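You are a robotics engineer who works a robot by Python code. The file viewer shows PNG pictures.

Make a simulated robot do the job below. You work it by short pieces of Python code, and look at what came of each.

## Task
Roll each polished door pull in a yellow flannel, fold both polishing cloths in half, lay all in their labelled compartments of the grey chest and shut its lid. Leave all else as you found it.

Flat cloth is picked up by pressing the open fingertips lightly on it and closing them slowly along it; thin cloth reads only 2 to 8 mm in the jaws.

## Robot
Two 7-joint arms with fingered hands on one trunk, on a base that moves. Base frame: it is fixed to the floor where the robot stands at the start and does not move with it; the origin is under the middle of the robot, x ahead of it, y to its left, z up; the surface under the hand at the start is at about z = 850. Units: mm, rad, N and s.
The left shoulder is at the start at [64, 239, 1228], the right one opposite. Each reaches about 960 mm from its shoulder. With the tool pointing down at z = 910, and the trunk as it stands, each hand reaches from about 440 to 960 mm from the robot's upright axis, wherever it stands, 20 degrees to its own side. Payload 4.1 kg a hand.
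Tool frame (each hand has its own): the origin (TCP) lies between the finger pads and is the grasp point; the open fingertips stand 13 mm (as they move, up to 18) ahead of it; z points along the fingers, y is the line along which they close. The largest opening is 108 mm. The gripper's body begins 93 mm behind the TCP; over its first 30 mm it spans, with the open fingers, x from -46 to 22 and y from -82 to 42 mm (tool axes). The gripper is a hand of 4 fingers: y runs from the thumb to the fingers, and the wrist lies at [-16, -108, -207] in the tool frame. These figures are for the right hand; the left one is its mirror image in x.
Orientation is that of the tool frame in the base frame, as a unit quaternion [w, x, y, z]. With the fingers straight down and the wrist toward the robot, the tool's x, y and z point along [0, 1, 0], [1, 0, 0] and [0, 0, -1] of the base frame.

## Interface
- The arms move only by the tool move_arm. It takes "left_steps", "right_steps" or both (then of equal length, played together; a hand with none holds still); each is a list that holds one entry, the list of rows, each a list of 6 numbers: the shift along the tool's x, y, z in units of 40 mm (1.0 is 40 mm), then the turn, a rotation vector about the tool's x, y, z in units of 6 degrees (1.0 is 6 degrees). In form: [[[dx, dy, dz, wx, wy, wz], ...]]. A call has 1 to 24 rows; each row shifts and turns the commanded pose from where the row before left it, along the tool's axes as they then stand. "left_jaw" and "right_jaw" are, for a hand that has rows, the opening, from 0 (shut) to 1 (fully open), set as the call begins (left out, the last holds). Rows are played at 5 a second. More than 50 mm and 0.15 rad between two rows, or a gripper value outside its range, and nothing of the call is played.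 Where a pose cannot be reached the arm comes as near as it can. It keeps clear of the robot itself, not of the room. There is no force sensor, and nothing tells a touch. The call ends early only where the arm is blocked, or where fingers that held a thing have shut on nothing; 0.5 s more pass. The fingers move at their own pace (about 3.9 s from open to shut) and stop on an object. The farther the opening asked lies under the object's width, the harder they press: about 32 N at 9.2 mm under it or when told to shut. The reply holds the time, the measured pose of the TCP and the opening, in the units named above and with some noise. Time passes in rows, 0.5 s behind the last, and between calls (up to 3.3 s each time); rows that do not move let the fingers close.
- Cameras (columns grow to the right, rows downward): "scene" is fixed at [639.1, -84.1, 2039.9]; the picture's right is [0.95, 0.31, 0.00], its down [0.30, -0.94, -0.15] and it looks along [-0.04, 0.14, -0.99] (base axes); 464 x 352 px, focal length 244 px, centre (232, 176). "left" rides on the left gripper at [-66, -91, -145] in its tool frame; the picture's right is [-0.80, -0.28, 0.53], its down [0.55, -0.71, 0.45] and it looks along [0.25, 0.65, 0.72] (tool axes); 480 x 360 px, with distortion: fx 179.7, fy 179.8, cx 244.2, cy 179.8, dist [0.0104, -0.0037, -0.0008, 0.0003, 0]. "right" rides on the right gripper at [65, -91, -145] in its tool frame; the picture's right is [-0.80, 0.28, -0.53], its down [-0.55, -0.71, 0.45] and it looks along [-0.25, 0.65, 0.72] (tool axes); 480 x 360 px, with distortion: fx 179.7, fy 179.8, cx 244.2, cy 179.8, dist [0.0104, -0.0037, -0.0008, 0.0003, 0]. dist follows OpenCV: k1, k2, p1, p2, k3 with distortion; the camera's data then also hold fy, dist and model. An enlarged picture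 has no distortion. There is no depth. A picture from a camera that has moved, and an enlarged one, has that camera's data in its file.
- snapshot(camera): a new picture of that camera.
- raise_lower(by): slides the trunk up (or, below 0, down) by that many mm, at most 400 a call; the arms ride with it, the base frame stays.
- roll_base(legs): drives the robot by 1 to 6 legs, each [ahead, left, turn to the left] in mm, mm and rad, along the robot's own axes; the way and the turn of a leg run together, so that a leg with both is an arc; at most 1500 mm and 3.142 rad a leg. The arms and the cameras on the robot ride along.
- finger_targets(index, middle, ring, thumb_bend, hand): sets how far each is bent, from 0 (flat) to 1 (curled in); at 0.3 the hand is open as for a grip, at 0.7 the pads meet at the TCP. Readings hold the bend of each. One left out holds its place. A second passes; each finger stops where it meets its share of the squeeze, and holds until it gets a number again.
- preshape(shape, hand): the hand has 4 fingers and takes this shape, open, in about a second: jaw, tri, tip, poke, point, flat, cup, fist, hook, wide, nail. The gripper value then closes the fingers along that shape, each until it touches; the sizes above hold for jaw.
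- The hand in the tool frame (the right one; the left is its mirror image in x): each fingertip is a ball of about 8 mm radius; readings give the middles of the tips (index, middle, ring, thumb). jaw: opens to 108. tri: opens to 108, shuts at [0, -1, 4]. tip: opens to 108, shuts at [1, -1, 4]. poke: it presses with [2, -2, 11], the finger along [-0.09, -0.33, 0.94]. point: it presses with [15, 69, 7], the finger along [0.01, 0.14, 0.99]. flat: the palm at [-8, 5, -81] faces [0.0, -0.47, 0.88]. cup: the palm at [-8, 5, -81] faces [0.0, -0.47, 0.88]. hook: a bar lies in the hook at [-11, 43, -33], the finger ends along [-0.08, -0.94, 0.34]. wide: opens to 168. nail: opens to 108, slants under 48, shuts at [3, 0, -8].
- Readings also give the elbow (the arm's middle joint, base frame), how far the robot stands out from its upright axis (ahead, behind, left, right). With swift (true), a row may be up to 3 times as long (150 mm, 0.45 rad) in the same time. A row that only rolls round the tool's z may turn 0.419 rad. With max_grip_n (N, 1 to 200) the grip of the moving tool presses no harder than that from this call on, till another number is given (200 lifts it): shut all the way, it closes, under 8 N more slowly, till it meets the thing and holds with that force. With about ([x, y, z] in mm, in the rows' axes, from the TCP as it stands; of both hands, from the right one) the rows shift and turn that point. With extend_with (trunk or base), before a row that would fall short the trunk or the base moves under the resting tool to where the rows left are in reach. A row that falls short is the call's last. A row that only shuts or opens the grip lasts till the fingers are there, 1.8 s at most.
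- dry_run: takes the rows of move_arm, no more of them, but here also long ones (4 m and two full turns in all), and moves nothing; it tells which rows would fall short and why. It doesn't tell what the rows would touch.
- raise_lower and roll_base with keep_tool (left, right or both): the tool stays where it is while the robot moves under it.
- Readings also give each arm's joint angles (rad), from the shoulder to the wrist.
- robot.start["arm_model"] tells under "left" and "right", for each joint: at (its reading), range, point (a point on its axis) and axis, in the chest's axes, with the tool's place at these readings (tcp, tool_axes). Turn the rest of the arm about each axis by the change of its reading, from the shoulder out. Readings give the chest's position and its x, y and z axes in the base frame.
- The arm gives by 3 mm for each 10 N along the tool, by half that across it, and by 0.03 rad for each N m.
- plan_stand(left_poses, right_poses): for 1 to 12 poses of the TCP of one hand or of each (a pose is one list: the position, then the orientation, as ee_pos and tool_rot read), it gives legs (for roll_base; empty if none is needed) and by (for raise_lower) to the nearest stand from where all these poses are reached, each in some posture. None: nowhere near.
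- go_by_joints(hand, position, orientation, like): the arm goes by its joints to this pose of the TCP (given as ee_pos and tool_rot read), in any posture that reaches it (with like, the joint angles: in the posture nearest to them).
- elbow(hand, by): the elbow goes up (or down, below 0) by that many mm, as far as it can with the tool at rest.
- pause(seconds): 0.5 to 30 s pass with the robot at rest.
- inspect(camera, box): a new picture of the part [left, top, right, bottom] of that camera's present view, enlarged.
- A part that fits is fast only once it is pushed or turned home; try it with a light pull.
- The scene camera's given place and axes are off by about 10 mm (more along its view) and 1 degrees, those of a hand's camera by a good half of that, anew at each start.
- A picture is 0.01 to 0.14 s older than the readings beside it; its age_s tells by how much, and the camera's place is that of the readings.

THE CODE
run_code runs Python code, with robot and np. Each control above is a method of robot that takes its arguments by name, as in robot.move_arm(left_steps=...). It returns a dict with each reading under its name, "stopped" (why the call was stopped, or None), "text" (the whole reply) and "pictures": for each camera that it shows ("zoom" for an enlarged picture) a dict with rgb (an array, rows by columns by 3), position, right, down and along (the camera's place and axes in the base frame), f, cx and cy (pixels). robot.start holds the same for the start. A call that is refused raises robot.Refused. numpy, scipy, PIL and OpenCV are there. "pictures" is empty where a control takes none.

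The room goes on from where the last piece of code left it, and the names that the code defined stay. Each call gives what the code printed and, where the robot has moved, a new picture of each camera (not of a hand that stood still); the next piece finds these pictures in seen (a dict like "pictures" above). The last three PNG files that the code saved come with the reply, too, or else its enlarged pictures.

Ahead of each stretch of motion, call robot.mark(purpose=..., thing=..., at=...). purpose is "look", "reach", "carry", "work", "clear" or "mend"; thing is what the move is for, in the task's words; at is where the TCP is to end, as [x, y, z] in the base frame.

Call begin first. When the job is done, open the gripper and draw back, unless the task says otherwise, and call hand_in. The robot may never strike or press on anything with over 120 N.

Request:
begin()

```text
The code runs in /workdir/runs/start0.
t: 0.0
left_ee_pos: [357.3, 703.0, 979.7]
left_tool_rot: [-0.001, 0.708, 0.706, -0.002]
left_opening: 107.5
left_shape: jaw
left_bend: [0.3, 0.3, 0.3, 0.3]
left_fingertips: [[-9.4, 61.4, 4.3], [10.3, 60.8, 4.3], [28.1, 62.0, -0.3], [7.1, -60.7, 2.5]]
left_joint angles: [-0.281, 0.904, 0.864, 1.932, 1.211, -1.576, -0.222]
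left_elbow: [0.0, 553.0, 1016.0]
right_ee_pos: [557.2, -71.1, 1015.6]
right_tool_rot: [0.001, 0.707, 0.707, -0.001]
right_opening: 107.9
right_shape: jaw
right_bend: [0.3, 0.3, 0.3, 0.3]
right_fingertips: [[9.3, 61.1, 4.3], [-10.3, 62.2, 4.5], [-27.6, 62.4, 0.1], [-7.1, -60.8, 2.2]]
right_joint angles: [1.269, 0.824, -1.021, 2.046, -2.238, 1.628, -1.772]
right_elbow: [425.0, -421.0, 1208.0]
trunk travel left (down, up): [-733.0, 207.0]
robot x, y, heading: [2.3, -0.3, 0.0]
stands out: [640.0, 290.0, 760.0, 490.0]
chest position: [3.4, 2.0, 1226.5]
chest axes: [[1.0, 0.0, -0.0028], [0.0, 1.0, -0.0017], [0.0028, 0.0017, 1.0]]
at 0 s; pictures: scene, right, left
```

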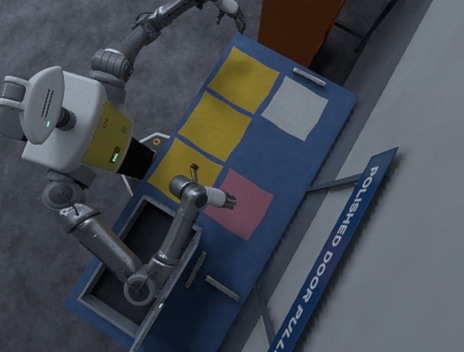

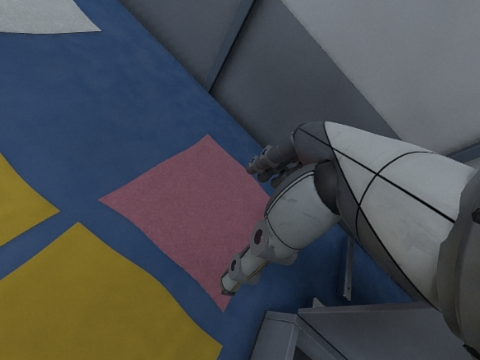

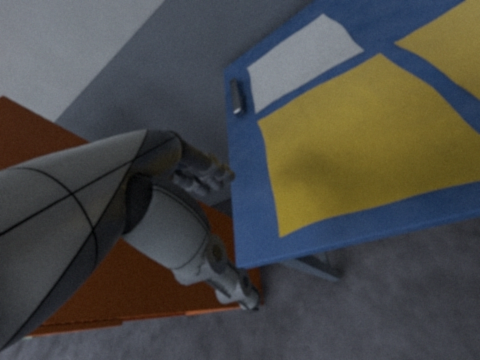

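```python
import numpy as np, cv2
from PIL import Image
print(robot.start.keys())
print(robot.start['arm_model'])
for k,v in robot.start['pictures'].items():
    print(k,{a:b for a,b in v.items() if a!='rgb'})
r=robot.inspect(camera='scene',box=[60,170,260,352])
print(r['text']); z=r['pictures']['zoom']; print(z['rgb'].shape,{a:b for a,b in z.items() if a!='rgb'})
r=robot.inspect(camera='scene',box=[170,20,370,200])
r=robot.inspect(camera='scene',box=[130,130,310,300])
```

```text
dict_keys(['stopped', 'text', 't', 'left_ee_pos', 'left_tool_rot', 'left_opening', 'left_shape', 'left_bend', 'left_fingertips', 'left_joint angles', 'left_elbow', 'right_ee_pos', 'right_tool_rot', 'right_opening', 'right_shape', 'right_bend', 'right_fingertips', 'right_joint angles', 'right_elbow', 'trunk travel left (down, up)', 'robot x, y, heading', 'stands out', 'chest position', 'chest axes', 'pictures', 'arm_model'])
{'left': {'at': [-0.281, 0.90426, 0.86394, 1.93208, 1.21143, -1.57621, -0.22235], 'range': [[-1.15192, 2.96706], [-0.40143, 2.56563], [-2.56563, 2.56563], [0.03491, 2.51327], [-2.86234, 2.86234], [-2.00713, 2.00713], [-3.00197, 3.00197]], 'point': [[66.6, 163.6, 0.8], [60.6, 237.0, 1.7], [34.5, 326.2, -65.7], [-2.8, 551.3, -210.0], [80.7, 603.2, -160.0], [243.2, 715.9, -35.5], [276.4, 715.9, -79.3]], 'axis': [[0.0008, -0.9548, -0.2971], [0.9615, 0.0824, -0.2621], [0.2265, -0.7774, 0.5868], [0.6303, -0.3423, -0.6969], [-0.7747, -0.2188, -0.5932], [0.1743, -0.9758, 0.1322], [-0.6035, 0.0002, 0.7973]], 'slides': [False, False, False, False, False, False, False], 'tcp': [351.9, 699.7, -242.2], 'tool_axes': [[0.0015, 1.0, 0.0008], [1.0, -0.0015, 0.0022], [0.0022, 0.0008, -1.0]]}, 'right': {'at': [1.2692, 0.82449, -1.02137, 2.04587, -2.23821, 1.62909, -1.77116], 'range': [[-1.15192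, 2.96706], [-0.40143, 2.56563], [-2.56563, 2.56563], [0.03491, 2.51327], [-2.86234, 2.86234], [-2.00713, 2.00713], [-3.00197, 3.00197]], 'point': [[66.6, -167.7, 0.2], [87.3, -236.8, 14.8], [182.3, -300.5, 3.7], [421.6, -423.3, -17.7], [465.8, -323.8, -0.5], [442.4, -91.2, -1.4], [475.7, -91.1, -45.1]], 'axis': [[-0.0008, -0.9558, 0.2939], [-0.2944, -0.2807, -0.9135], [0.8268, -0.5542, -0.0962], [0.0008, -0.1699, 0.9855], [0.1221, 0.9781, 0.1685], [-0.78, 0.1995, -0.5931], [0.6056, 0.002, -0.7958]], 'slides': [False, False, False, False, False, False, False], 'tcp': [551.6, -74.5, -207.8], 'tool_axes': [[-0.0008, 1.0, 0.0019], [1.0, 0.0008, 0.0047], [0.0047, 0.0019, -1.0]]}}
scene {'position': array([ 639.1,  -84.1, 2039.9]), 'right': array([0.9521, 0.3059, 0.    ]), 'down': array([ 0.3025, -0.9418, -0.1469]), 'along': array([-0.0449,  0.1398, -0.9892]), 'f': 243.5, 'cx': 232.0, 'cy': 176.0, 'age_s': 0.014}
right {'position': array([ 465.7,   -6. , 1160.3]), 'right': array([ 0.2837, -0.7969,  0.5333]), 'down': array([-0.7052, -0.5503, -0.4471]), 'along': array([ 0.6498, -0.2493, -0.718 ]), 'f': 179.7, 'cx': 244.2, 'cy': 179.8, 'fy': 179.8, 'dist': array([ 0.0104, -0.0037, -0.0008,  0.0003,  0.    ]), 'model': 'radial', 'age_s': 0.02}
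left {'position': array([ 266.2,  638. , 1124.1]), 'right': array([-0.2853, -0.7987, -0.5298]), 'down': array([-0.7061,  0.5489, -0.4472]), 'along': array([ 0.648 ,  0.2465, -0.7207]), 'f': 179.7, 'cx': 244.2, 'cy': 179.8, 'fy': 179.8, 'dist': array([ 0.0104, -0.0037, -0.0008,  0.0003,  0.    ]), 'model': 'radial', 'age_s': 0.031}
1.93 times; it has an f, cx and cy of its own
(352, 464, 3) {'position': array([ 639.1,  -84.1, 2039.9]), 'right': array([0.9521, 0.3059, 0.    ]), 'down': array([ 0.3025, -0.9418, -0.1469]), 'along': array([-0.0449,  0.1398, -0.9892]), 'f': 470.9, 'cx': 371.3, 'cy': 11.6, 'age_s': 0.014}
at 0 s; pictures: 002_zoom.png, 003_zoom.png, 004_zoom.png
```

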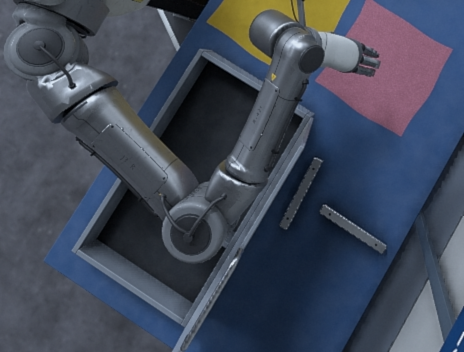

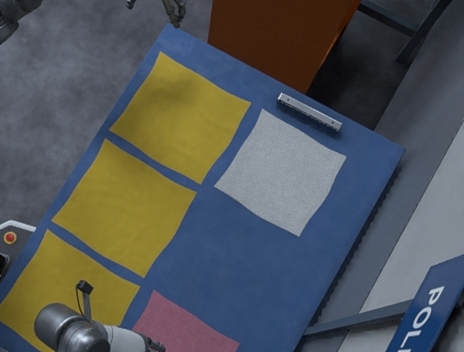

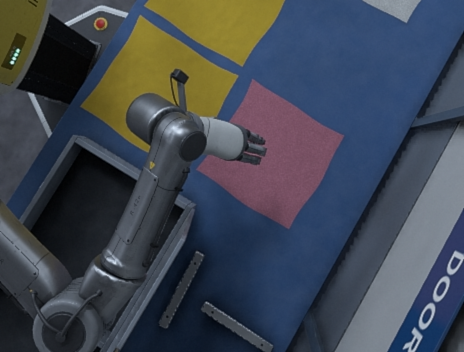

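```python
import os
os.makedirs('/workdir/p',exist_ok=True)
def save(img,name,scale=2,gain=1.0):
    a=np.clip(img.astype(float)*gain,0,255).astype(np.uint8)
    a=cv2.resize(a,None,fx=scale,fy=scale,interpolation=cv2.INTER_CUBIC)
    Image.fromarray(a).save(name)
Z={}
def zoom(cam,box,name,scale=2,gain=1.5):
    z=robot.inspect(camera=cam,box=box)['pictures']['zoom']
    Z[name]=z
    save(z['rgb'],name+'.png',scale,gain)
    return z
zoom('scene',[175,240,255,310],'pullsR')
zoom('scene',[275,45,345,100],'pullL')
zoom('scene',[70,190,210,352],'chest',gain=2)
```

```text
at 0 s; pictures: pullsR.png, pullL.png, chest.png
```

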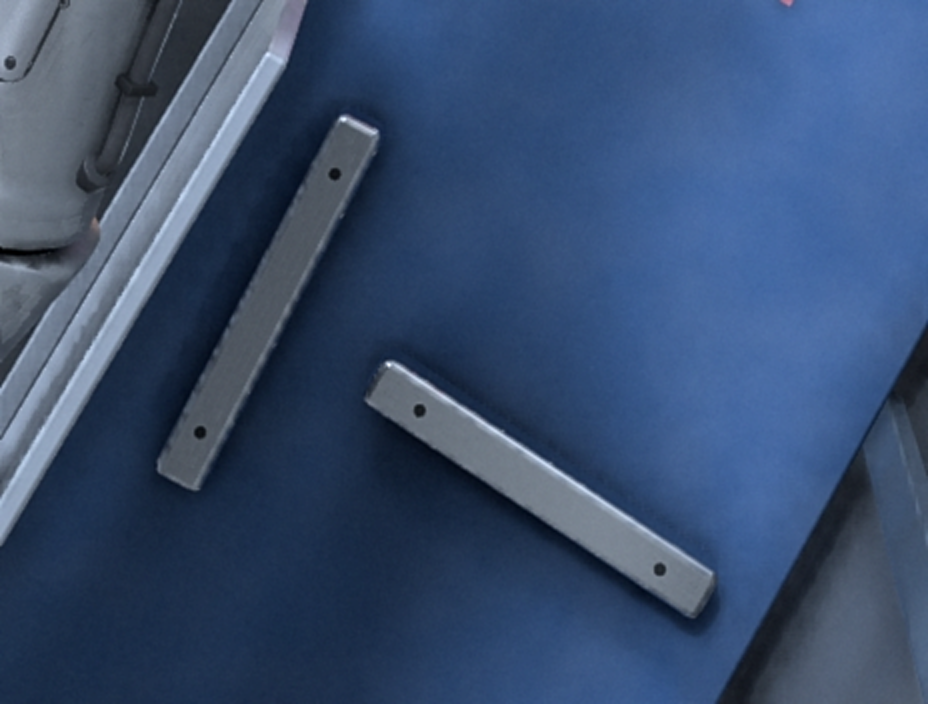

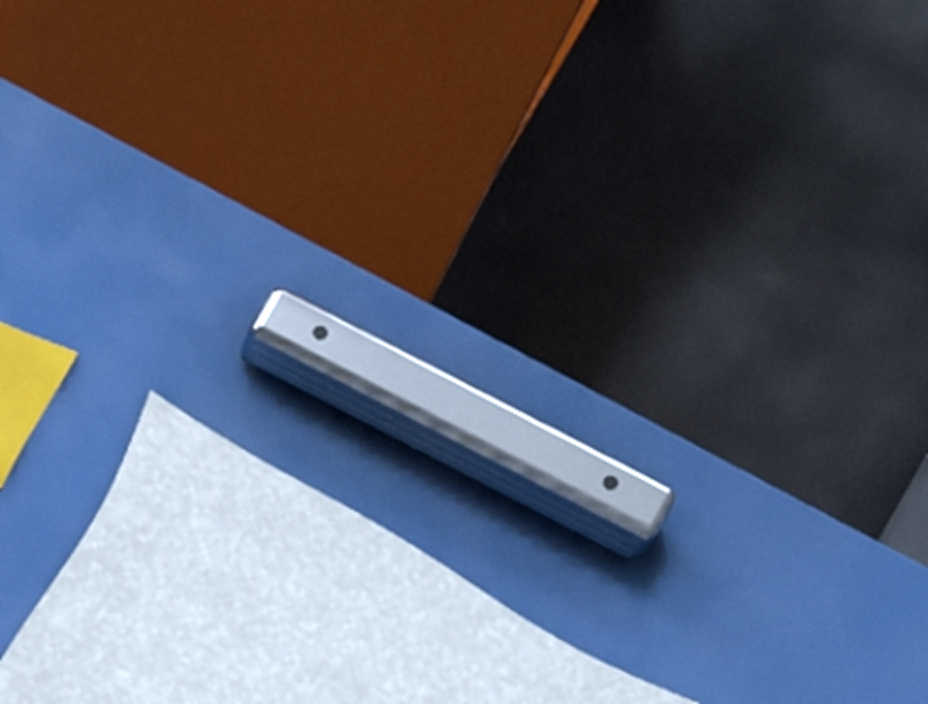

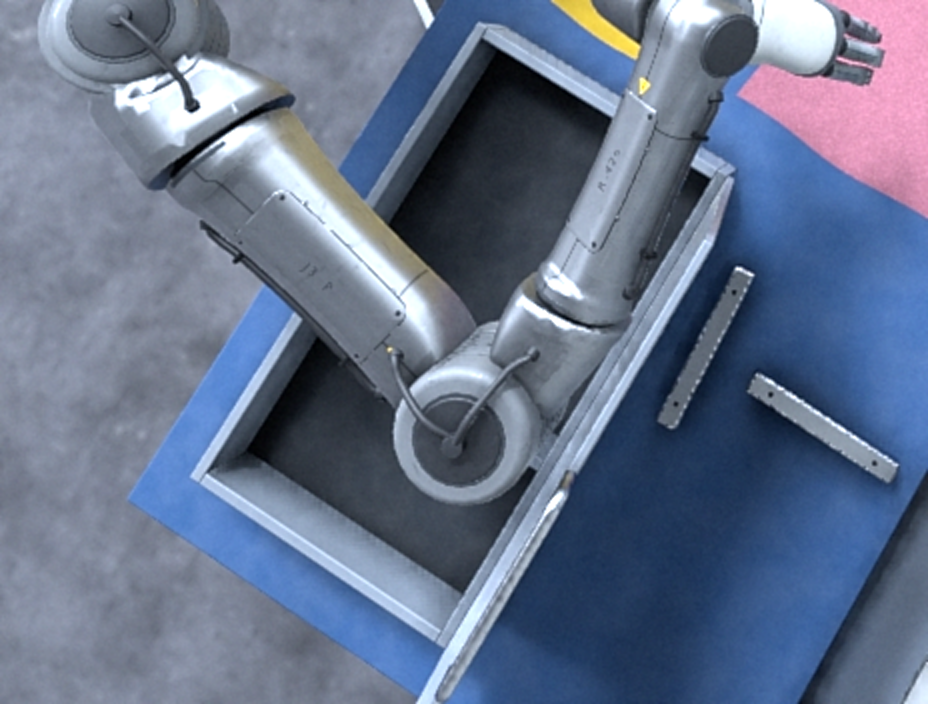

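```python
def proj(c,P):
    P=np.asarray(P,float); d=P-c['position']
    x=d@c['right']; y=d@c['down']; z=d@c['along']
    x=x/z; y=y/z
    if 'dist' in c and c['dist'] is not None:
        k1,k2,p1,p2,k3=c['dist']; r2=x*x+y*y; k=1+k1*r2+k2*r2*r2+k3*r2**3
        x,y=x*k+2*p1*x*y+p2*(r2+2*x*x), y*k+p1*(r2+2*y*y)+2*p2*x*y
    return np.stack([c['cx']+c['f']*x,c['cy']+c.get('fy',c['f'])*y],-1)
def ray(c,u,v):
    x=(u-c['cx'])/c['f']; y=(v-c['cy'])/c.get('fy',c['f'])
    if 'dist' in c and c['dist'] is not None:
        p=cv2.undistortPoints(np.array([[[x,y]]],float),np.eye(3),np.array(c['dist']))[0,0]; x,y=p
    d=c['along']+x*c['right']+y*c['down']
    return d/np.linalg.norm(d)
def bp(c,u,v,z=850):
    d=ray(c,u,v); return c['position']+d*(z-c['position'][2])/d[2]
def tri(obs):
    A=np.zeros((3,3));b=np.zeros(3)
    for c,u,v in obs:
        d=ray(c,u,v);M=np.eye(3)-np.outer(d,d);A+=M;b+=M@c['position']
    P=np.linalg.solve(A,b)
    return P,[np.linalg.norm(np.cross(P-c['position'],ray(c,u,v))) for c,u,v in obs]
S=robot.start['pictures']['scene']
def zp(name,u,v,z=850,s=2): return bp(Z[name],(u+0.5)/s-0.5,(v+0.5)/s-0.5,z).round(1)
for n,(u,v) in dict(tNL=(238,31),tFL=(358,95),tNR=(63,304),tFR=(218,352)).items(): print(n,bp(S,u,v).round())
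print(zp('chest',128,498),zp('chest',420,700))
print('pullA',zp('pullsR',335,174,872),zp('pullsR',200,432,872))
print('pullB',zp('pullsR',419,410,872),zp('pullsR',659,569,872))
print('pullC',zp('pullL',320,332,872),zp('pullL',610,483,872))
```

```text
tNL [373. 850. 850.]
tFL [1078.  690.  850.]
tNR [  29. -717.  850.]
tFR [ 768. -691.  850.]
[  28.1 -719.9  850. ] [ 392.  -807.2  850. ]
pullA [ 570.7 -322.6  872. ] [ 548.9 -447.7  872. ]
pullB [ 640.2 -408.4  872. ] [ 764.4 -439.8  872. ]
pullC [746.8 710.8 872. ] [875.2 683.3 872. ]
at 0 s; pictures: none, as the robot has not moved
```

```python
TH=np.radians(-12.7)
U=np.array([np.cos(TH),np.sin(TH),0]); V=np.array([-np.sin(TH),np.cos(TH),0]); W=np.array([0,0,1.])
RT=np.stack([U,V,W],1)
def T2B(p): return RT@np.asarray(p,float)
def B2T(p): return RT.T@np.asarray(p,float)
def rect(cams,u0,u1,v0,v1,z=850,res=1.0,gain=1.5,grid=50,name=None):
    # image: up = +u, left = +v
    us=np.arange(u1,u0,-res); vs=np.arange(v1,v0,-res)
    UU,VV=np.meshgrid(us,vs,indexing='ij')
    P=UU[...,None]*U+VV[...,None]*V+z*W
    out=np.zeros(UU.shape+(3,),np.uint8)
    for c in cams:
        q=proj(c,P).astype(np.float32)
        h,w=c['rgb'].shape[:2]
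        m=(q[...,0]>=0)&(q[...,0]<=w-1)&(q[...,1]>=0)&(q[...,1]<=h-1)&(((P-c['position'])@c['along'])>0)
        im=cv2.remap(c['rgb'],q[...,0],q[...,1],cv2.INTER_CUBIC)
        out[m]=im[m]
    raw=out.copy()
    out=np.clip(out*float(gain),0,255).astype(np.uint8)
    if grid:
        ov=out.copy()
        for u in np.arange(np.ceil(u0/grid)*grid,u1,grid):
            y=int(round((u1-u)/res)); cv2.line(ov,(0,y),(out.shape[1],y),(255,255,255),1)
        for v in np.arange(np.ceil(v0/grid)*grid,v1,grid):
            x=int(round((v1-v)/res)); cv2.line(ov,(x,0),(x,out.shape[0]),(255,255,255),1)
        out=cv2.addWeighted(out,0.8,ov,0.2,0)
        for u in np.arange(np.ceil(u0/grid)*grid,u1,grid):
            y=int(round((u1-u)/res)); cv2.putText(out,str(int(u)),(2,y-2),0,0.4,(0,255,0),1)
        for v in np.arange(np.ceil(v0/grid)*grid,v1,grid):
            x=int(round((v1-v)/res)); cv2.putText(out,str(int(v)),(x+2,12),0,0.4,(0,255,0),1)
    if name: Image.fromarray(out).save(name+'.png')
    return raw
def scene_tiles(u0,u1,v0,v1,z=850,w=116,h=88):
    q=proj(S,np.array([T2B([a,b,z]) for a in (u0,u1) for b in (v0,v1)]))
    l,t=np.maximum(q.min(0),0); r,b=np.minimum(q.max(0),[464,352])
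    cams=[]
    nx=max(1,int(np.ceil((r-l)/(w-4)))); ny=max(1,int(np.ceil((b-t)/(h-4))))
    for x in (np.linspace(l,r-w,nx) if nx>1 else [(l+r-w)/2]):
        for y in (np.linspace(t,b-h,ny) if ny>1 else [(t+b-h)/2]):
            x0=int(np.clip(round(x),0,464-w)); y0=int(np.clip(round(y),0,352-h))
            cams.append(robot.inspect(camera='scene',box=[x0,y0,x0+w,y0+h])['pictures']['zoom'])
    return cams
tiles0=scene_tiles(100,1000,-800,1000)
raw0=rect(tiles0,100,1000,-800,1000,res=1.25,grid=100,name='map0')
```

```text
at 0 s; pictures: map0.png
```

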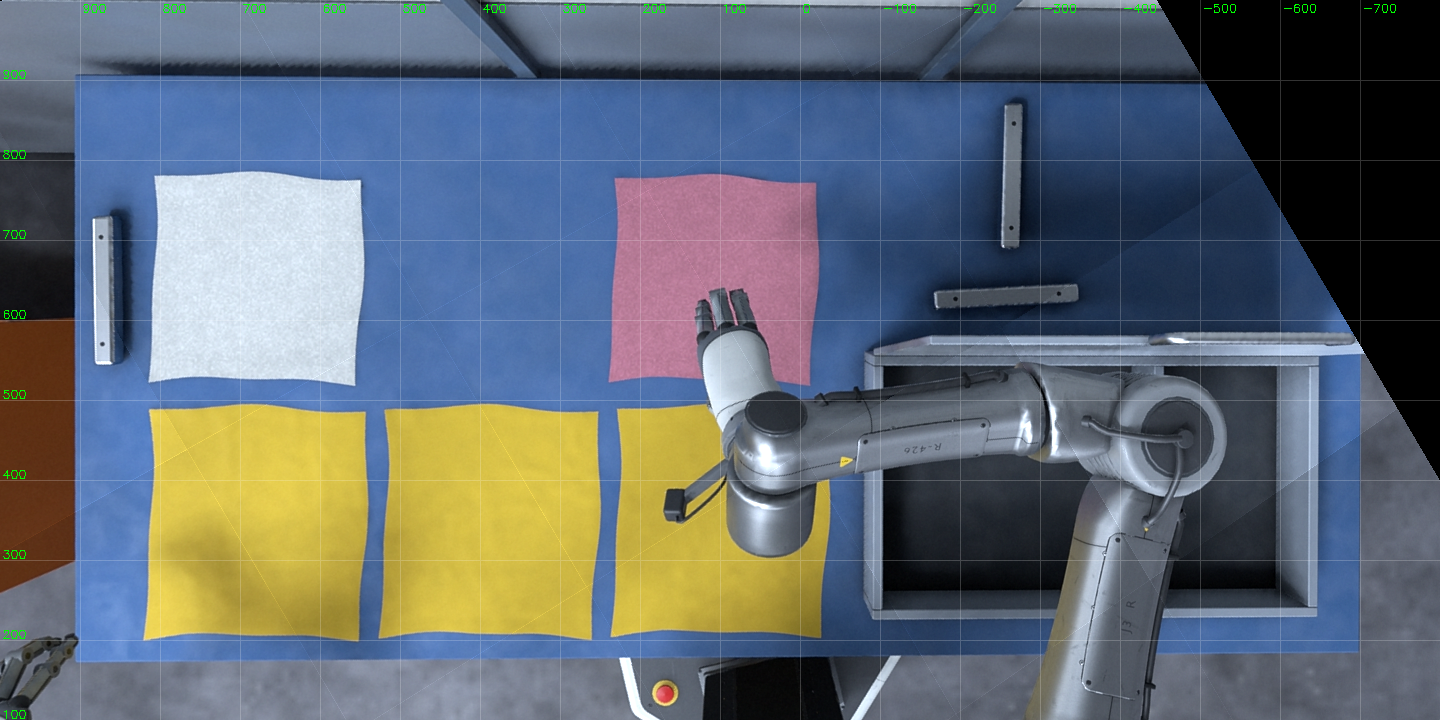

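```python
zoom('right',[230,220,430,360],'r1',gain=2.2)
zoom('left',[200,50,300,140],'l1',gain=2)
zoom('scene',[120,270,190,352],'lid',gain=2)
```

```text
at 0 s; pictures: r1.png, l1.png, lid.png
```

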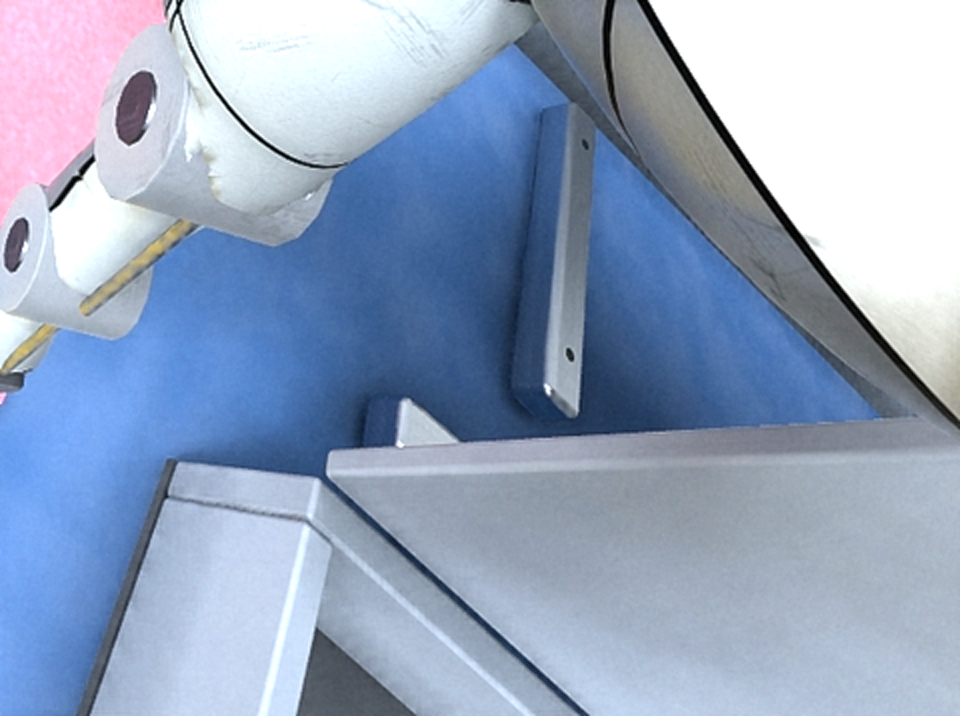

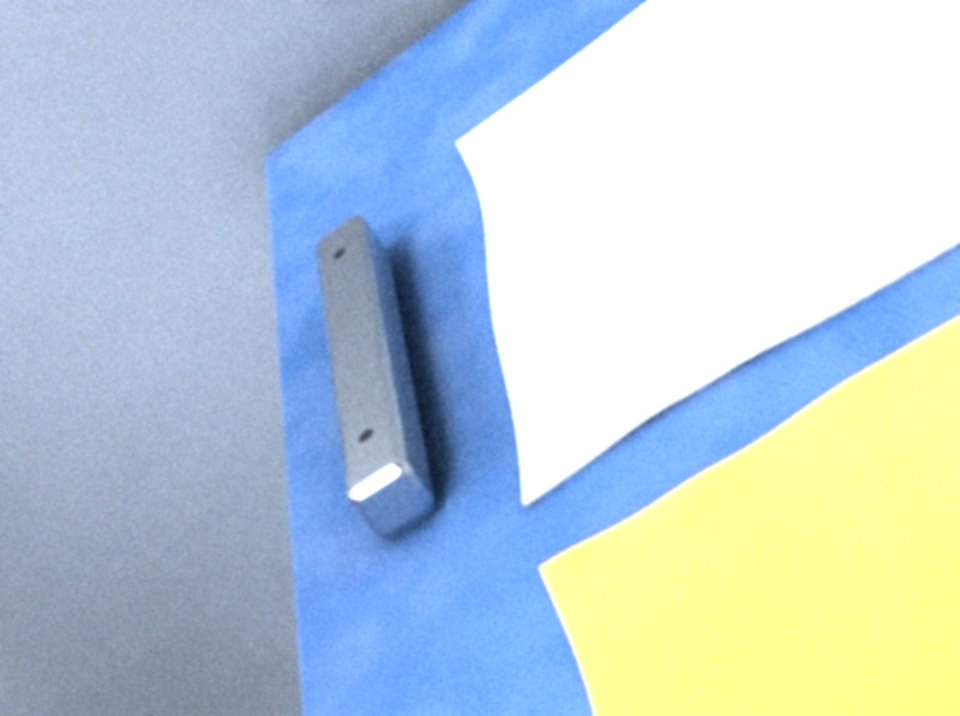

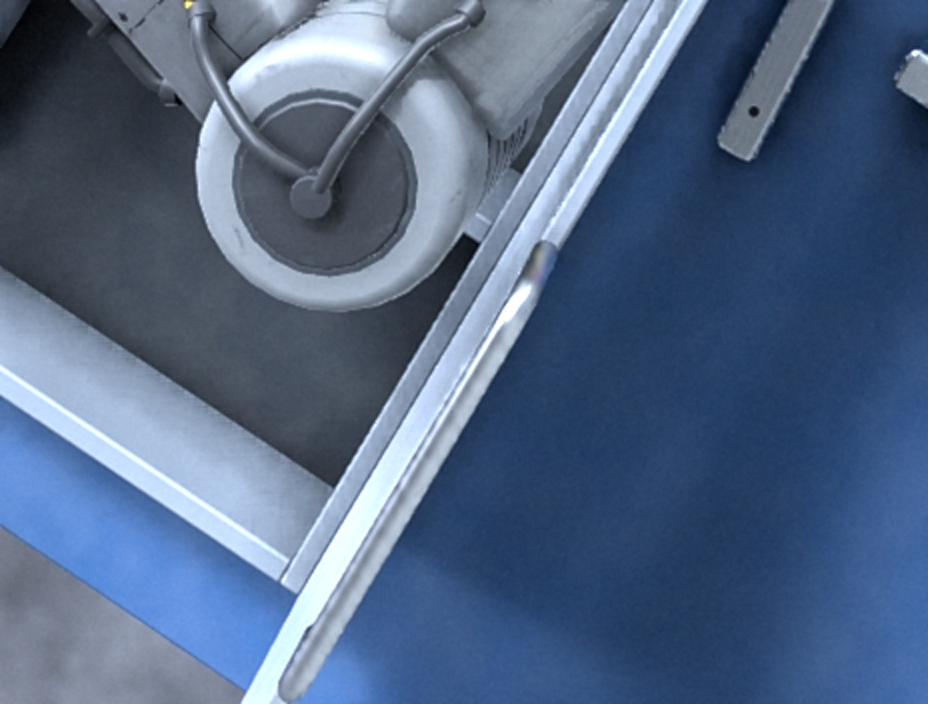

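```python
import time
zoom('scene',[0,40,200,230],'body',gain=2)
zoom('scene',[160,150,250,225],'rhand',gain=2)
save(robot.start['pictures']['right']['rgb'],'rfull.png',2,1.8)
```

```text
at 0 s; pictures: body.png, rhand.png, rfull.png
```

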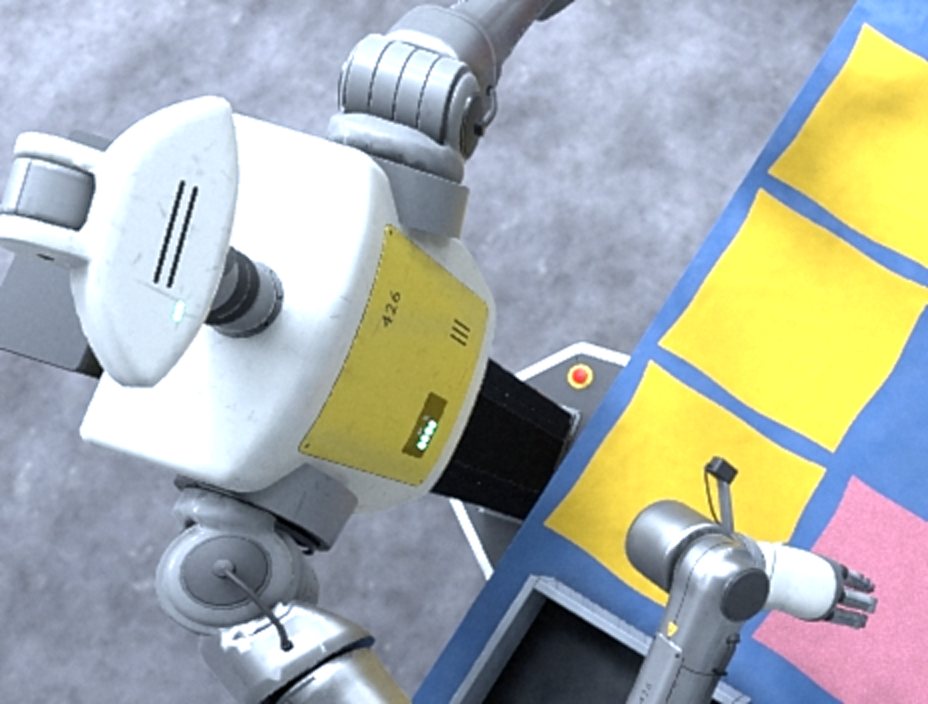

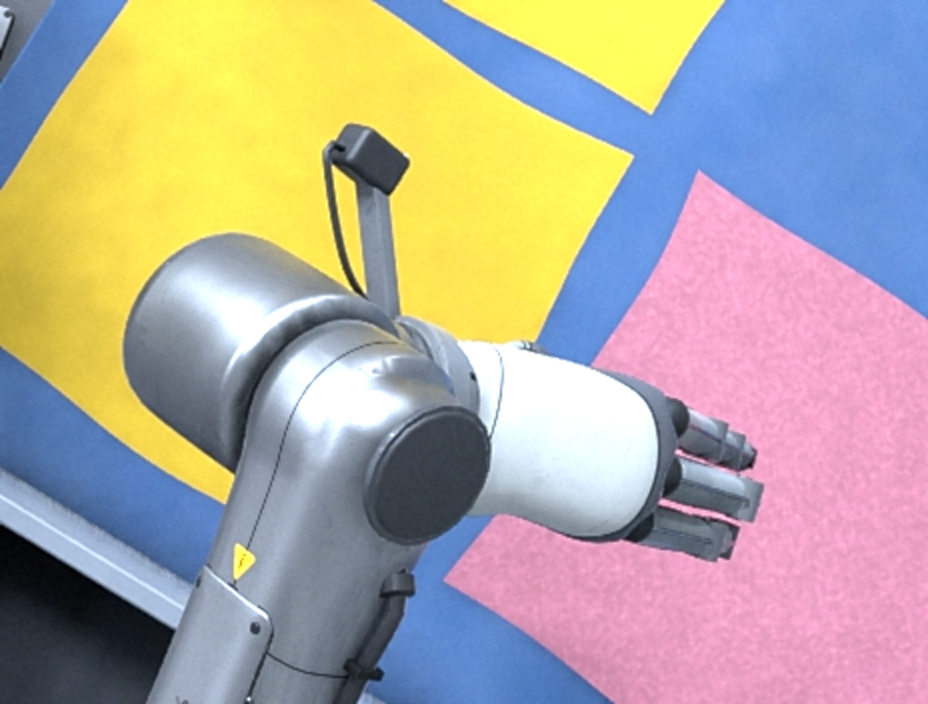

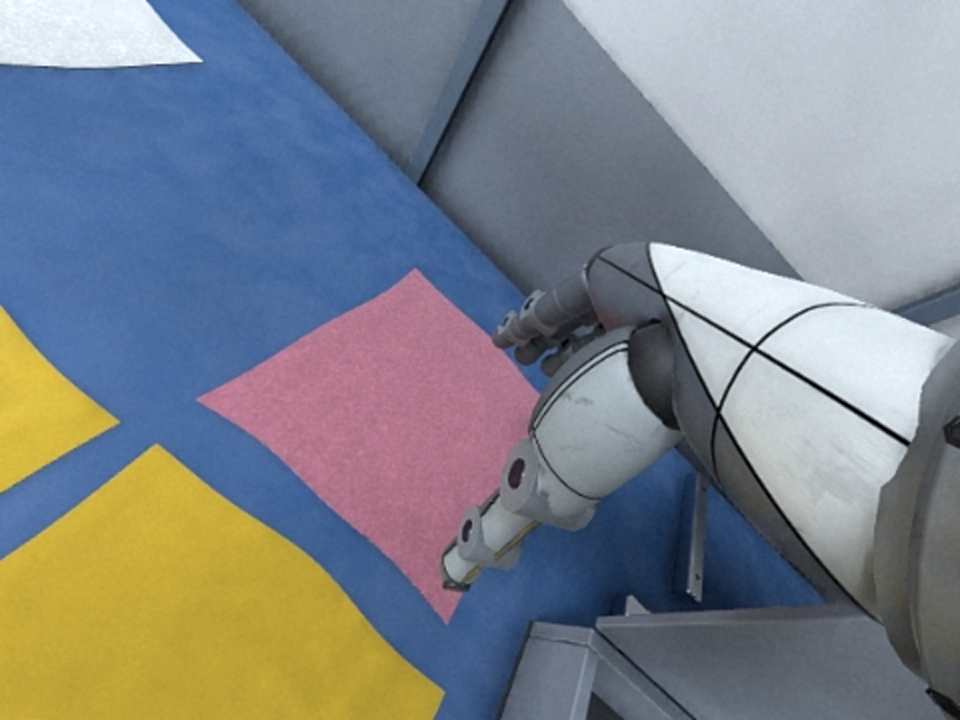

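```python
def look_at(cam,P,half=20,ref=None):
    c=ref or robot.snapshot(camera=cam)['pictures'][cam]
    h,w=c['rgb'].shape[:2]
    q=proj(c,P)
    if not(3<q[0]<w-3 and 3<q[1]<h-3) or (np.asarray(P)-c['position'])@c['along']<=0: return None
    bw=max(half*2,w/6); bh=bw*h/w
    x0=float(np.clip(q[0]-bw/2,0,w-bw)); y0=float(np.clip(q[1]-bh/2,0,h-bh))
    return robot.inspect(camera=cam,box=[int(x0),int(y0),int(x0+bw),int(y0+bh)])['pictures']['zoom']
def clothmask(im):
    a=im.astype(float); 
    return (a[...,0]/(a[...,2]+1))>0.72
def find_corner(c,uv,dirn,z=850,R=25,res=0.25):
    raw=rect([c],uv[0]-R,uv[0]+R,uv[1]-R,uv[1]+R,z=z,res=res,grid=0)
    m=clothmask(cv2.GaussianBlur(raw,(0,0),1.5)).astype(np.uint8)
    n,lab=cv2.connectedComponents(m)
    iy=int((R+dirn[0]*R*0.7)/res); ix=int((R+dirn[1]*R*0.7)/res)
    l=lab[iy,ix]
    if l==0: return None,raw
    ys,xs=np.nonzero(lab==l)
    u=uv[0]+R-ys*res; v=uv[1]+R-xs*res
    s=u*dirn[0]+v*dirn[1]; k=s>s.max()-0.5
    return np.array([u[k].mean(),v[k].mean()]),raw
corn={'F1':[(204,237),(204,-26),(488,228),(486,-32)],'F2':[(203,527),(201,261),(489,519),(486,253)],'F3':[(201,821),(200,552),(489,814),(486,543)],
'P':[(523,240),(519,-12),(778,232),(772,-20)],'Wt':[(523,815),(519,556),(781,808),(775,550)]}
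dirs=[(-1,1),(-1,-1),(1,1),(1,-1)]
OBS=[]
for cam in ['scene','right','left']:
    ref=robot.start['pictures'][cam]
    ims=[]
    for k,cs in corn.items():
        for i,uv in enumerate(cs):
            z=look_at(cam,T2B([*uv,850]),ref=ref)
            if z is None: continue
            p,raw=find_corner(z,uv,dirs[i])
            if p is None: continue
            print(cam,k,i,p.round(1),(p-uv).round(1))
            q=proj(z,T2B([*p,850]))
            OBS.append(dict(cam=cam,pt=f'{k}{i}',c={a:b for a,b in z.items() if a!='rgb'},q=q,st=0))
            raw=np.clip(raw*1.5,0,255).astype(np.uint8)
            cv2.circle(raw,(int((uv[1]+25-p[1])*4),int((uv[0]+25-p[0])*4)),3,(255,0,0),1); cv2.putText(raw,f'{k}{i}',(2,15),0,0.5,(0,255,0))
            ims.append(raw)
    while len(ims)%5: ims.append(np.zeros_like(ims[0]))
    Image.fromarray(np.vstack([np.hstack(ims[i:i+5]) for i in range(0,len(ims),5)])).save(f'c_{cam}.png')
```

```text
scene F1 0 [204.4 237.1] [0.4 0.1]
scene F1 1 [203.5 -25.8] [-0.5  0.2]
scene F1 2 [489.7 228.9] [1.7 0.9]
scene F1 3 [509.9 -56.7] [ 23.9 -24.7]
scene F2 0 [202.9 527. ] [-0.1 -0. ]
scene F2 1 [201. 261.] [-0.  0.]
scene F2 2 [489.2 519.7] [0.2 0.7]
scene F2 3 [486.4 252.8] [ 0.4 -0.2]
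scene F3 0 [200.8 821.1] [-0.2  0.1]
scene F3 1 [199.4 552. ] [-0.6  0. ]
scene F3 2 [489.4 813.7] [ 0.4 -0.3]
scene F3 3 [486.2 543.3] [0.2 0.3]
scene P 0 [523.5 239.3] [ 0.5 -0.7]
scene P 1 [519.3 -11.6] [0.3 0.4]
scene P 2 [778.1 231.8] [ 0.1 -0.2]
scene P 3 [772.4 -19.6] [0.4 0.4]
scene Wt 0 [523.3 814.4] [ 0.3 -0.6]
scene Wt 1 [519.3 557.1] [0.3 1.1]
scene Wt 2 [780.7 807.2] [-0.3 -0.8]
scene Wt 3 [775.4 549.8] [ 0.4 -0.2]
right F1 3 [484.7 -56.7] [ -1.3 -24.7]
right F2 3 [485.9 228.3] [ -0.1 -24.7]
right P 1 [519.1 -36.7] [  0.1 -24.7]
right P 3 [796.9 -44.7] [ 24.9 -24.7]
right Wt 3 [775.9 525.3] [  0.9 -24.7]
left F3 1 [204.6 541.9] [  4.6 -10.1]
left F3 3 [483.4 518.3] [ -2.6 -24.7]
left Wt 1 [516.3 531.3] [ -2.7 -24.7]
left Wt 3 [763.9 525.3] [-11.1 -24.7]
at 0 s; pictures: c_scene.png, c_right.png, c_left.png
```

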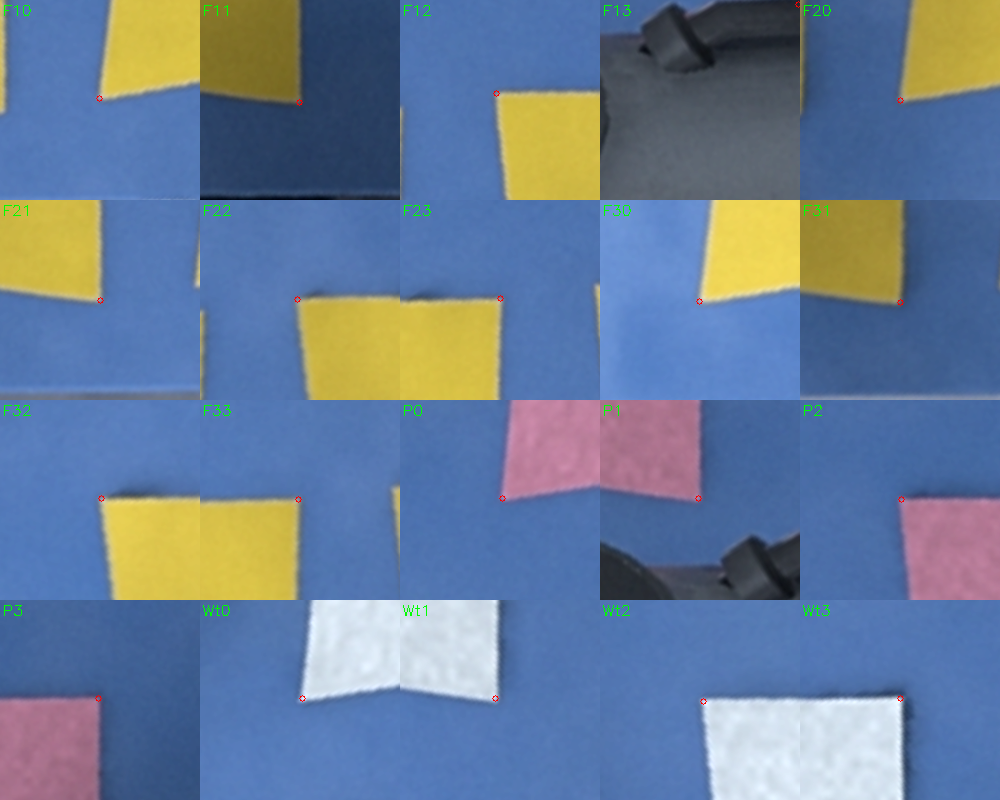

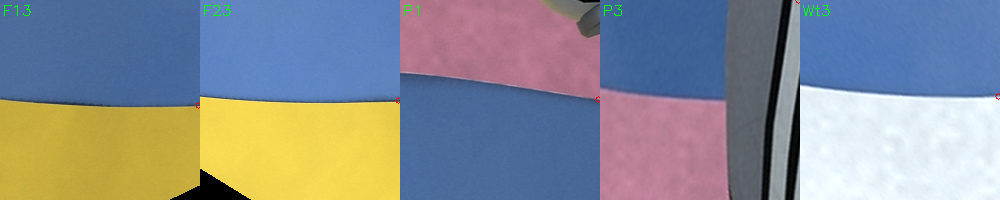

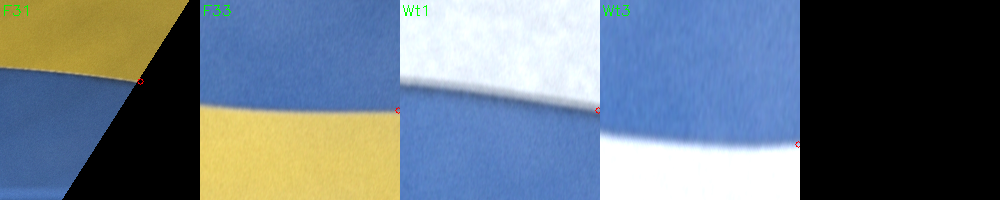

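```python
rect([robot.start['pictures']['right']],150,950,-450,750,res=1.25,grid=50,name='mr');
rect([robot.start['pictures']['left']],100,950,150,1000,res=1.25,grid=50,name='ml');
```

```text
at 0 s; pictures: mr.png, ml.png
```

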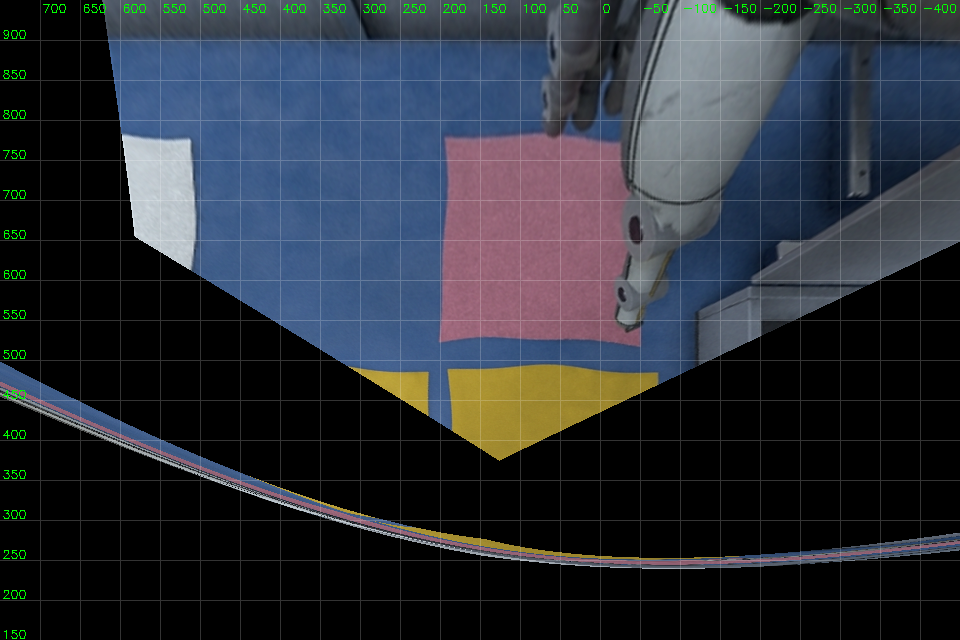

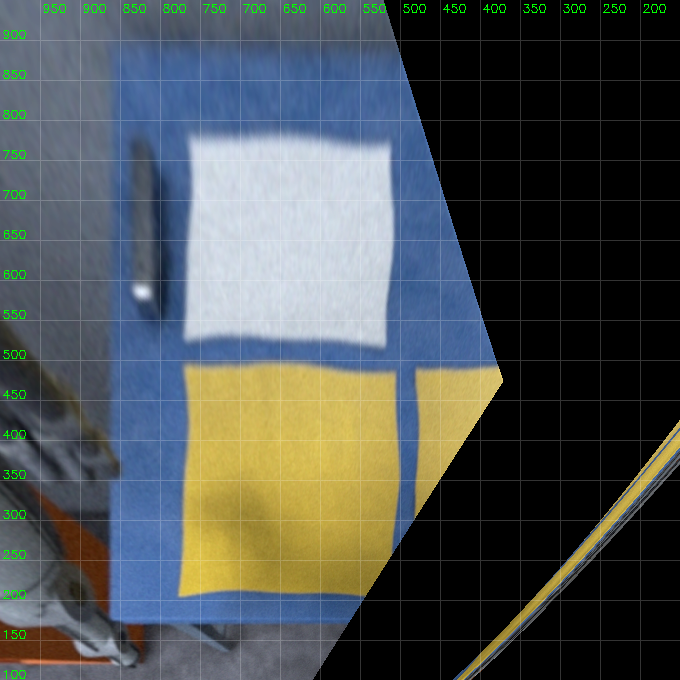

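```python
from scipy.spatial.transform import Rotation as Rot
from scipy.optimize import least_squares
OBS=[o for o in OBS if o['cam']=='scene' and o['pt']!='F13']
want={'right':['F12','F13','F23','P0','P1','P2','Wt3'],'left':['F22','F30','F32','F33','Wt0','Wt1','Wt2','Wt3']}
ims=[]
for cam in want:
    ref=robot.start['pictures'][cam]
    for nm in want[cam]:
        k,i=nm[:-1],int(nm[-1]); uv=np.array(corn[k][i])+[0,-40]
        z=look_at(cam,T2B([*uv,850]),ref=ref)
        if z is None: continue
        p,raw=find_corner(z,uv,dirs[i])
        if p is None: continue
        print(cam,nm,p.round(1),(p-uv).round(1))
        OBS.append(dict(cam=cam,pt=nm,c={a:b for a,b in z.items() if a!='rgb'},q=proj(z,T2B([*p,850])),st=0))
        raw=np.clip(raw*1.5,0,255).astype(np.uint8)
        cv2.circle(raw,(int((uv[1]+25-p[1])*4),int((uv[0]+25-p[0])*4)),3,(255,0,0),1); cv2.putText(raw,nm,(2,15),0,0.5,(0,255,0)); ims.append(raw)
while len(ims)%5: ims.append(np.zeros_like(ims[0]))
Image.fromarray(np.vstack([np.hstack(ims[i:i+5]) for i in range(0,len(ims),5)])).save('c_h.png')
CAL={k:np.zeros(6) for k in ['scene','right','left']}
def fix(c,cam,p=None):
    p=CAL[cam] if p is None else p
    R=np.stack([c['right'],c['down'],c['along']],1)
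    u,_,vt=np.linalg.svd(R); R=u@vt
    R2=R@Rot.from_rotvec(p[3:]).as_matrix()
    d=dict(c); d['position']=c['position']+R@p[:3]; d['right'],d['down'],d['along']=R2.T
    return d
PTS={}
def bundle(zprior=(851,1.5)):
    global ZT
    names=sorted({o['pt'] for o in OBS}); cams=['scene','right','left']
    init=[]
    for n in names:
        o=[o for o in OBS if o['pt']==n][-1]; init.append(bp(fix(o['c'],o['cam']),*o['q'],851)[:2])
    x0=np.r_[np.concatenate([CAL[c] for c in cams]),851,np.ravel(init)]
    def res(x):
        r=[]
        for j,c in enumerate(cams):
            p=x[6*j:6*j+6]; s=1 if c=='scene' else 0.55
            r+=list(p[:3]/(np.array([10,10,15])*s))+list(p[3:]/(0.0175*s))
        r.append((x[18]-zprior[0])/zprior[1])
        for o in OBS:
            j=cams.index(o['cam']); i=names.index(o['pt']); c=fix(o['c'],o['cam'],x[6*j:6*j+6])
            P=np.r_[x[19+2*i:21+2*i],x[18]]; dist=np.linalg.norm(P-c['position'])
            e=(proj(c,P)-o['q'])/c['f']*dist
            r+=list(e/(0.8 if o['cam']=='scene' else 1.0))
        return np.array(r)
    s=least_squares(res,x0,x_scale='jac',loss='soft_l1')
    for j,c in enumerate(cams): CAL[c]=s.x[6*j:6*j+6]; print(c,CAL[c][:3].round(1),np.degrees(CAL[c][3:]).round(2))
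    ZT=s.x[18]; print('z',ZT,'rms',np.sqrt(np.mean(s.fun[19:]**2)))
    for i,n in enumerate(names): PTS[n]=np.r_[s.x[19+2*i:21+2*i],ZT]
    return s
s=bundle()
for n in PTS: print(n,B2T(PTS[n]).round(1))
```

```text
right F12 [489.2 190.4] [1.2 2.4]
right F13 [484.9 -72.7] [-1.1 -0.7]
right F23 [485.8 214.2] [-0.2  1.2]
right P0 [522.8 200.9] [-0.2  0.9]
right P1 [517.7 -50.5] [-1.3  1.5]
right P2 [779.1 193.5] [1.1 1.5]
right Wt3 [776.8 511. ] [1.8 1. ]
left F22 [489.1 480.8] [0.1 1.8]
left F30 [203.8 776.9] [ 2.8 -4.1]
left F32 [491.6 769.2] [ 2.6 -4.8]
left F33 [483.4 506.1] [-2.6  3.1]
left Wt0 [523.5 769.2] [ 0.5 -5.8]
left Wt1 [515.2 519.2] [-3.8  3.2]
left Wt2 [773.2 762.2] [-7.9 -5.9]
left Wt3 [765.6 513.2] [-9.4  3.2]
scene [-0.8  4.8 -3.2] [-1.24 -0.96  0.15]
right [-1.2 -1.7 -0.3] [-0.23 -0.07 -0.17]
left [1.7 1.2 1.3] [ 0.45  0.24 -0.28]
z 851.102377428144 rms 0.34086905312339527
F10 [202.8 199.5 851.1]
F11 [199.2 -63.7 851.1]
F12 [487.9 191.2 851.1]
F13 [483.9 -71.4 851.1]
F20 [204.2 486.1 851.1]
F21 [199.6 223.3 851.1]
F22 [488.8 478.  851.1]
F23 [484.6 214.9 851.1]
F30 [204.8 773.1 851.1]
F31 [201.  510.7 851.1]
F32 [489.9 765.3 851.1]
F33 [485.3 502.3 851.1]
P0 [521.5 201.6 851.1]
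P1 [516.6 -49.2 851.1]
P2 [775.5 194.  851.1]
P3 [770.6 -57.3 851.1]
Wt0 [523.1 765.7 851.1]
Wt1 [518.  515.3 851.1]
Wt2 [776.4 758.3 851.1]
Wt3 [772.  507.8 851.1]
at 0 s; pictures: c_h.png
```

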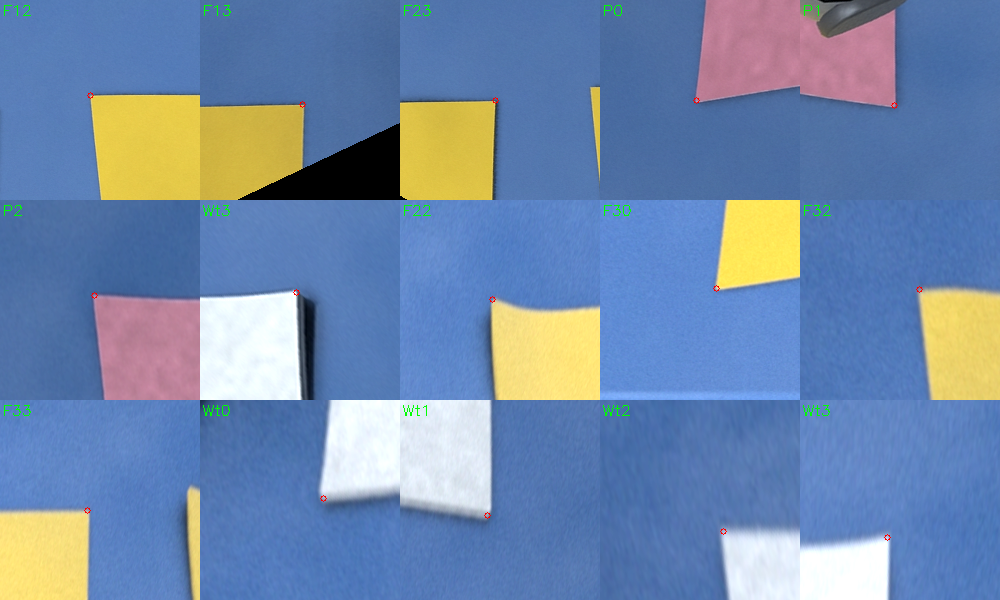

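```python
TH=np.radians(-12.9)
U=np.array([np.cos(TH),np.sin(TH),0]); V=np.array([-np.sin(TH),np.cos(TH),0]); RT=np.stack([U,V,W],1)
S=fix(robot.start['pictures']['scene'],'scene')
ZC={'pullsR':'scene','pullL':'scene','chest':'scene','r1':'right','l1':'left','lid':'scene','body':'scene','rhand':'scene'}
def zoom(cam,box,name,scale=2,gain=1.5):
    z=robot.inspect(camera=cam,box=[int(b) for b in box])['pictures']['zoom']
    Z[name]=z; ZC[name]=cam
    save(z['rgb'],name+'.png',scale,gain)
    return z
def ob(name,u,v,s=2): return (fix(Z[name],ZC[name]),(u+0.5)/s-0.5,(v+0.5)/s-0.5)
def zt(name,u,v,z=850): return B2T(bp(*ob(name,u,v),z)).round(1)
def tt(*a):
    P,e=tri([ob(*x) for x in a]); return B2T(P).round(1),np.round(e,1)
print('B near',tt(('pullsR',419,410),('r1',570,354)))
print('B far',tt(('pullsR',659,569),('r1',585,144)))
print('C near',tt(('pullL',320,332),('l1',366,435)))
print('C far',tt(('pullL',610,483),('l1',339,254)))
zoom('scene',[170,205,230,260],'hinge',gain=2)
zoom('right',[240,285,340,360],'r2',gain=2.2)
zoom('right',[330,270,450,360],'r3',gain=2.2)
```

```text
B near (array([ 714.3, -294.5,  872.9]), array([0.6, 0.6]))
B far (array([ 843.5, -297.4,  872.1]), array([0.6, 0.6]))
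C near (array([568.6, 809. , 874.5]), array([0., 0.]))
C far (array([697.7, 811.2, 873.7]), array([0.2, 0.2]))
at 0 s; pictures: hinge.png, r2.png, r3.png
```

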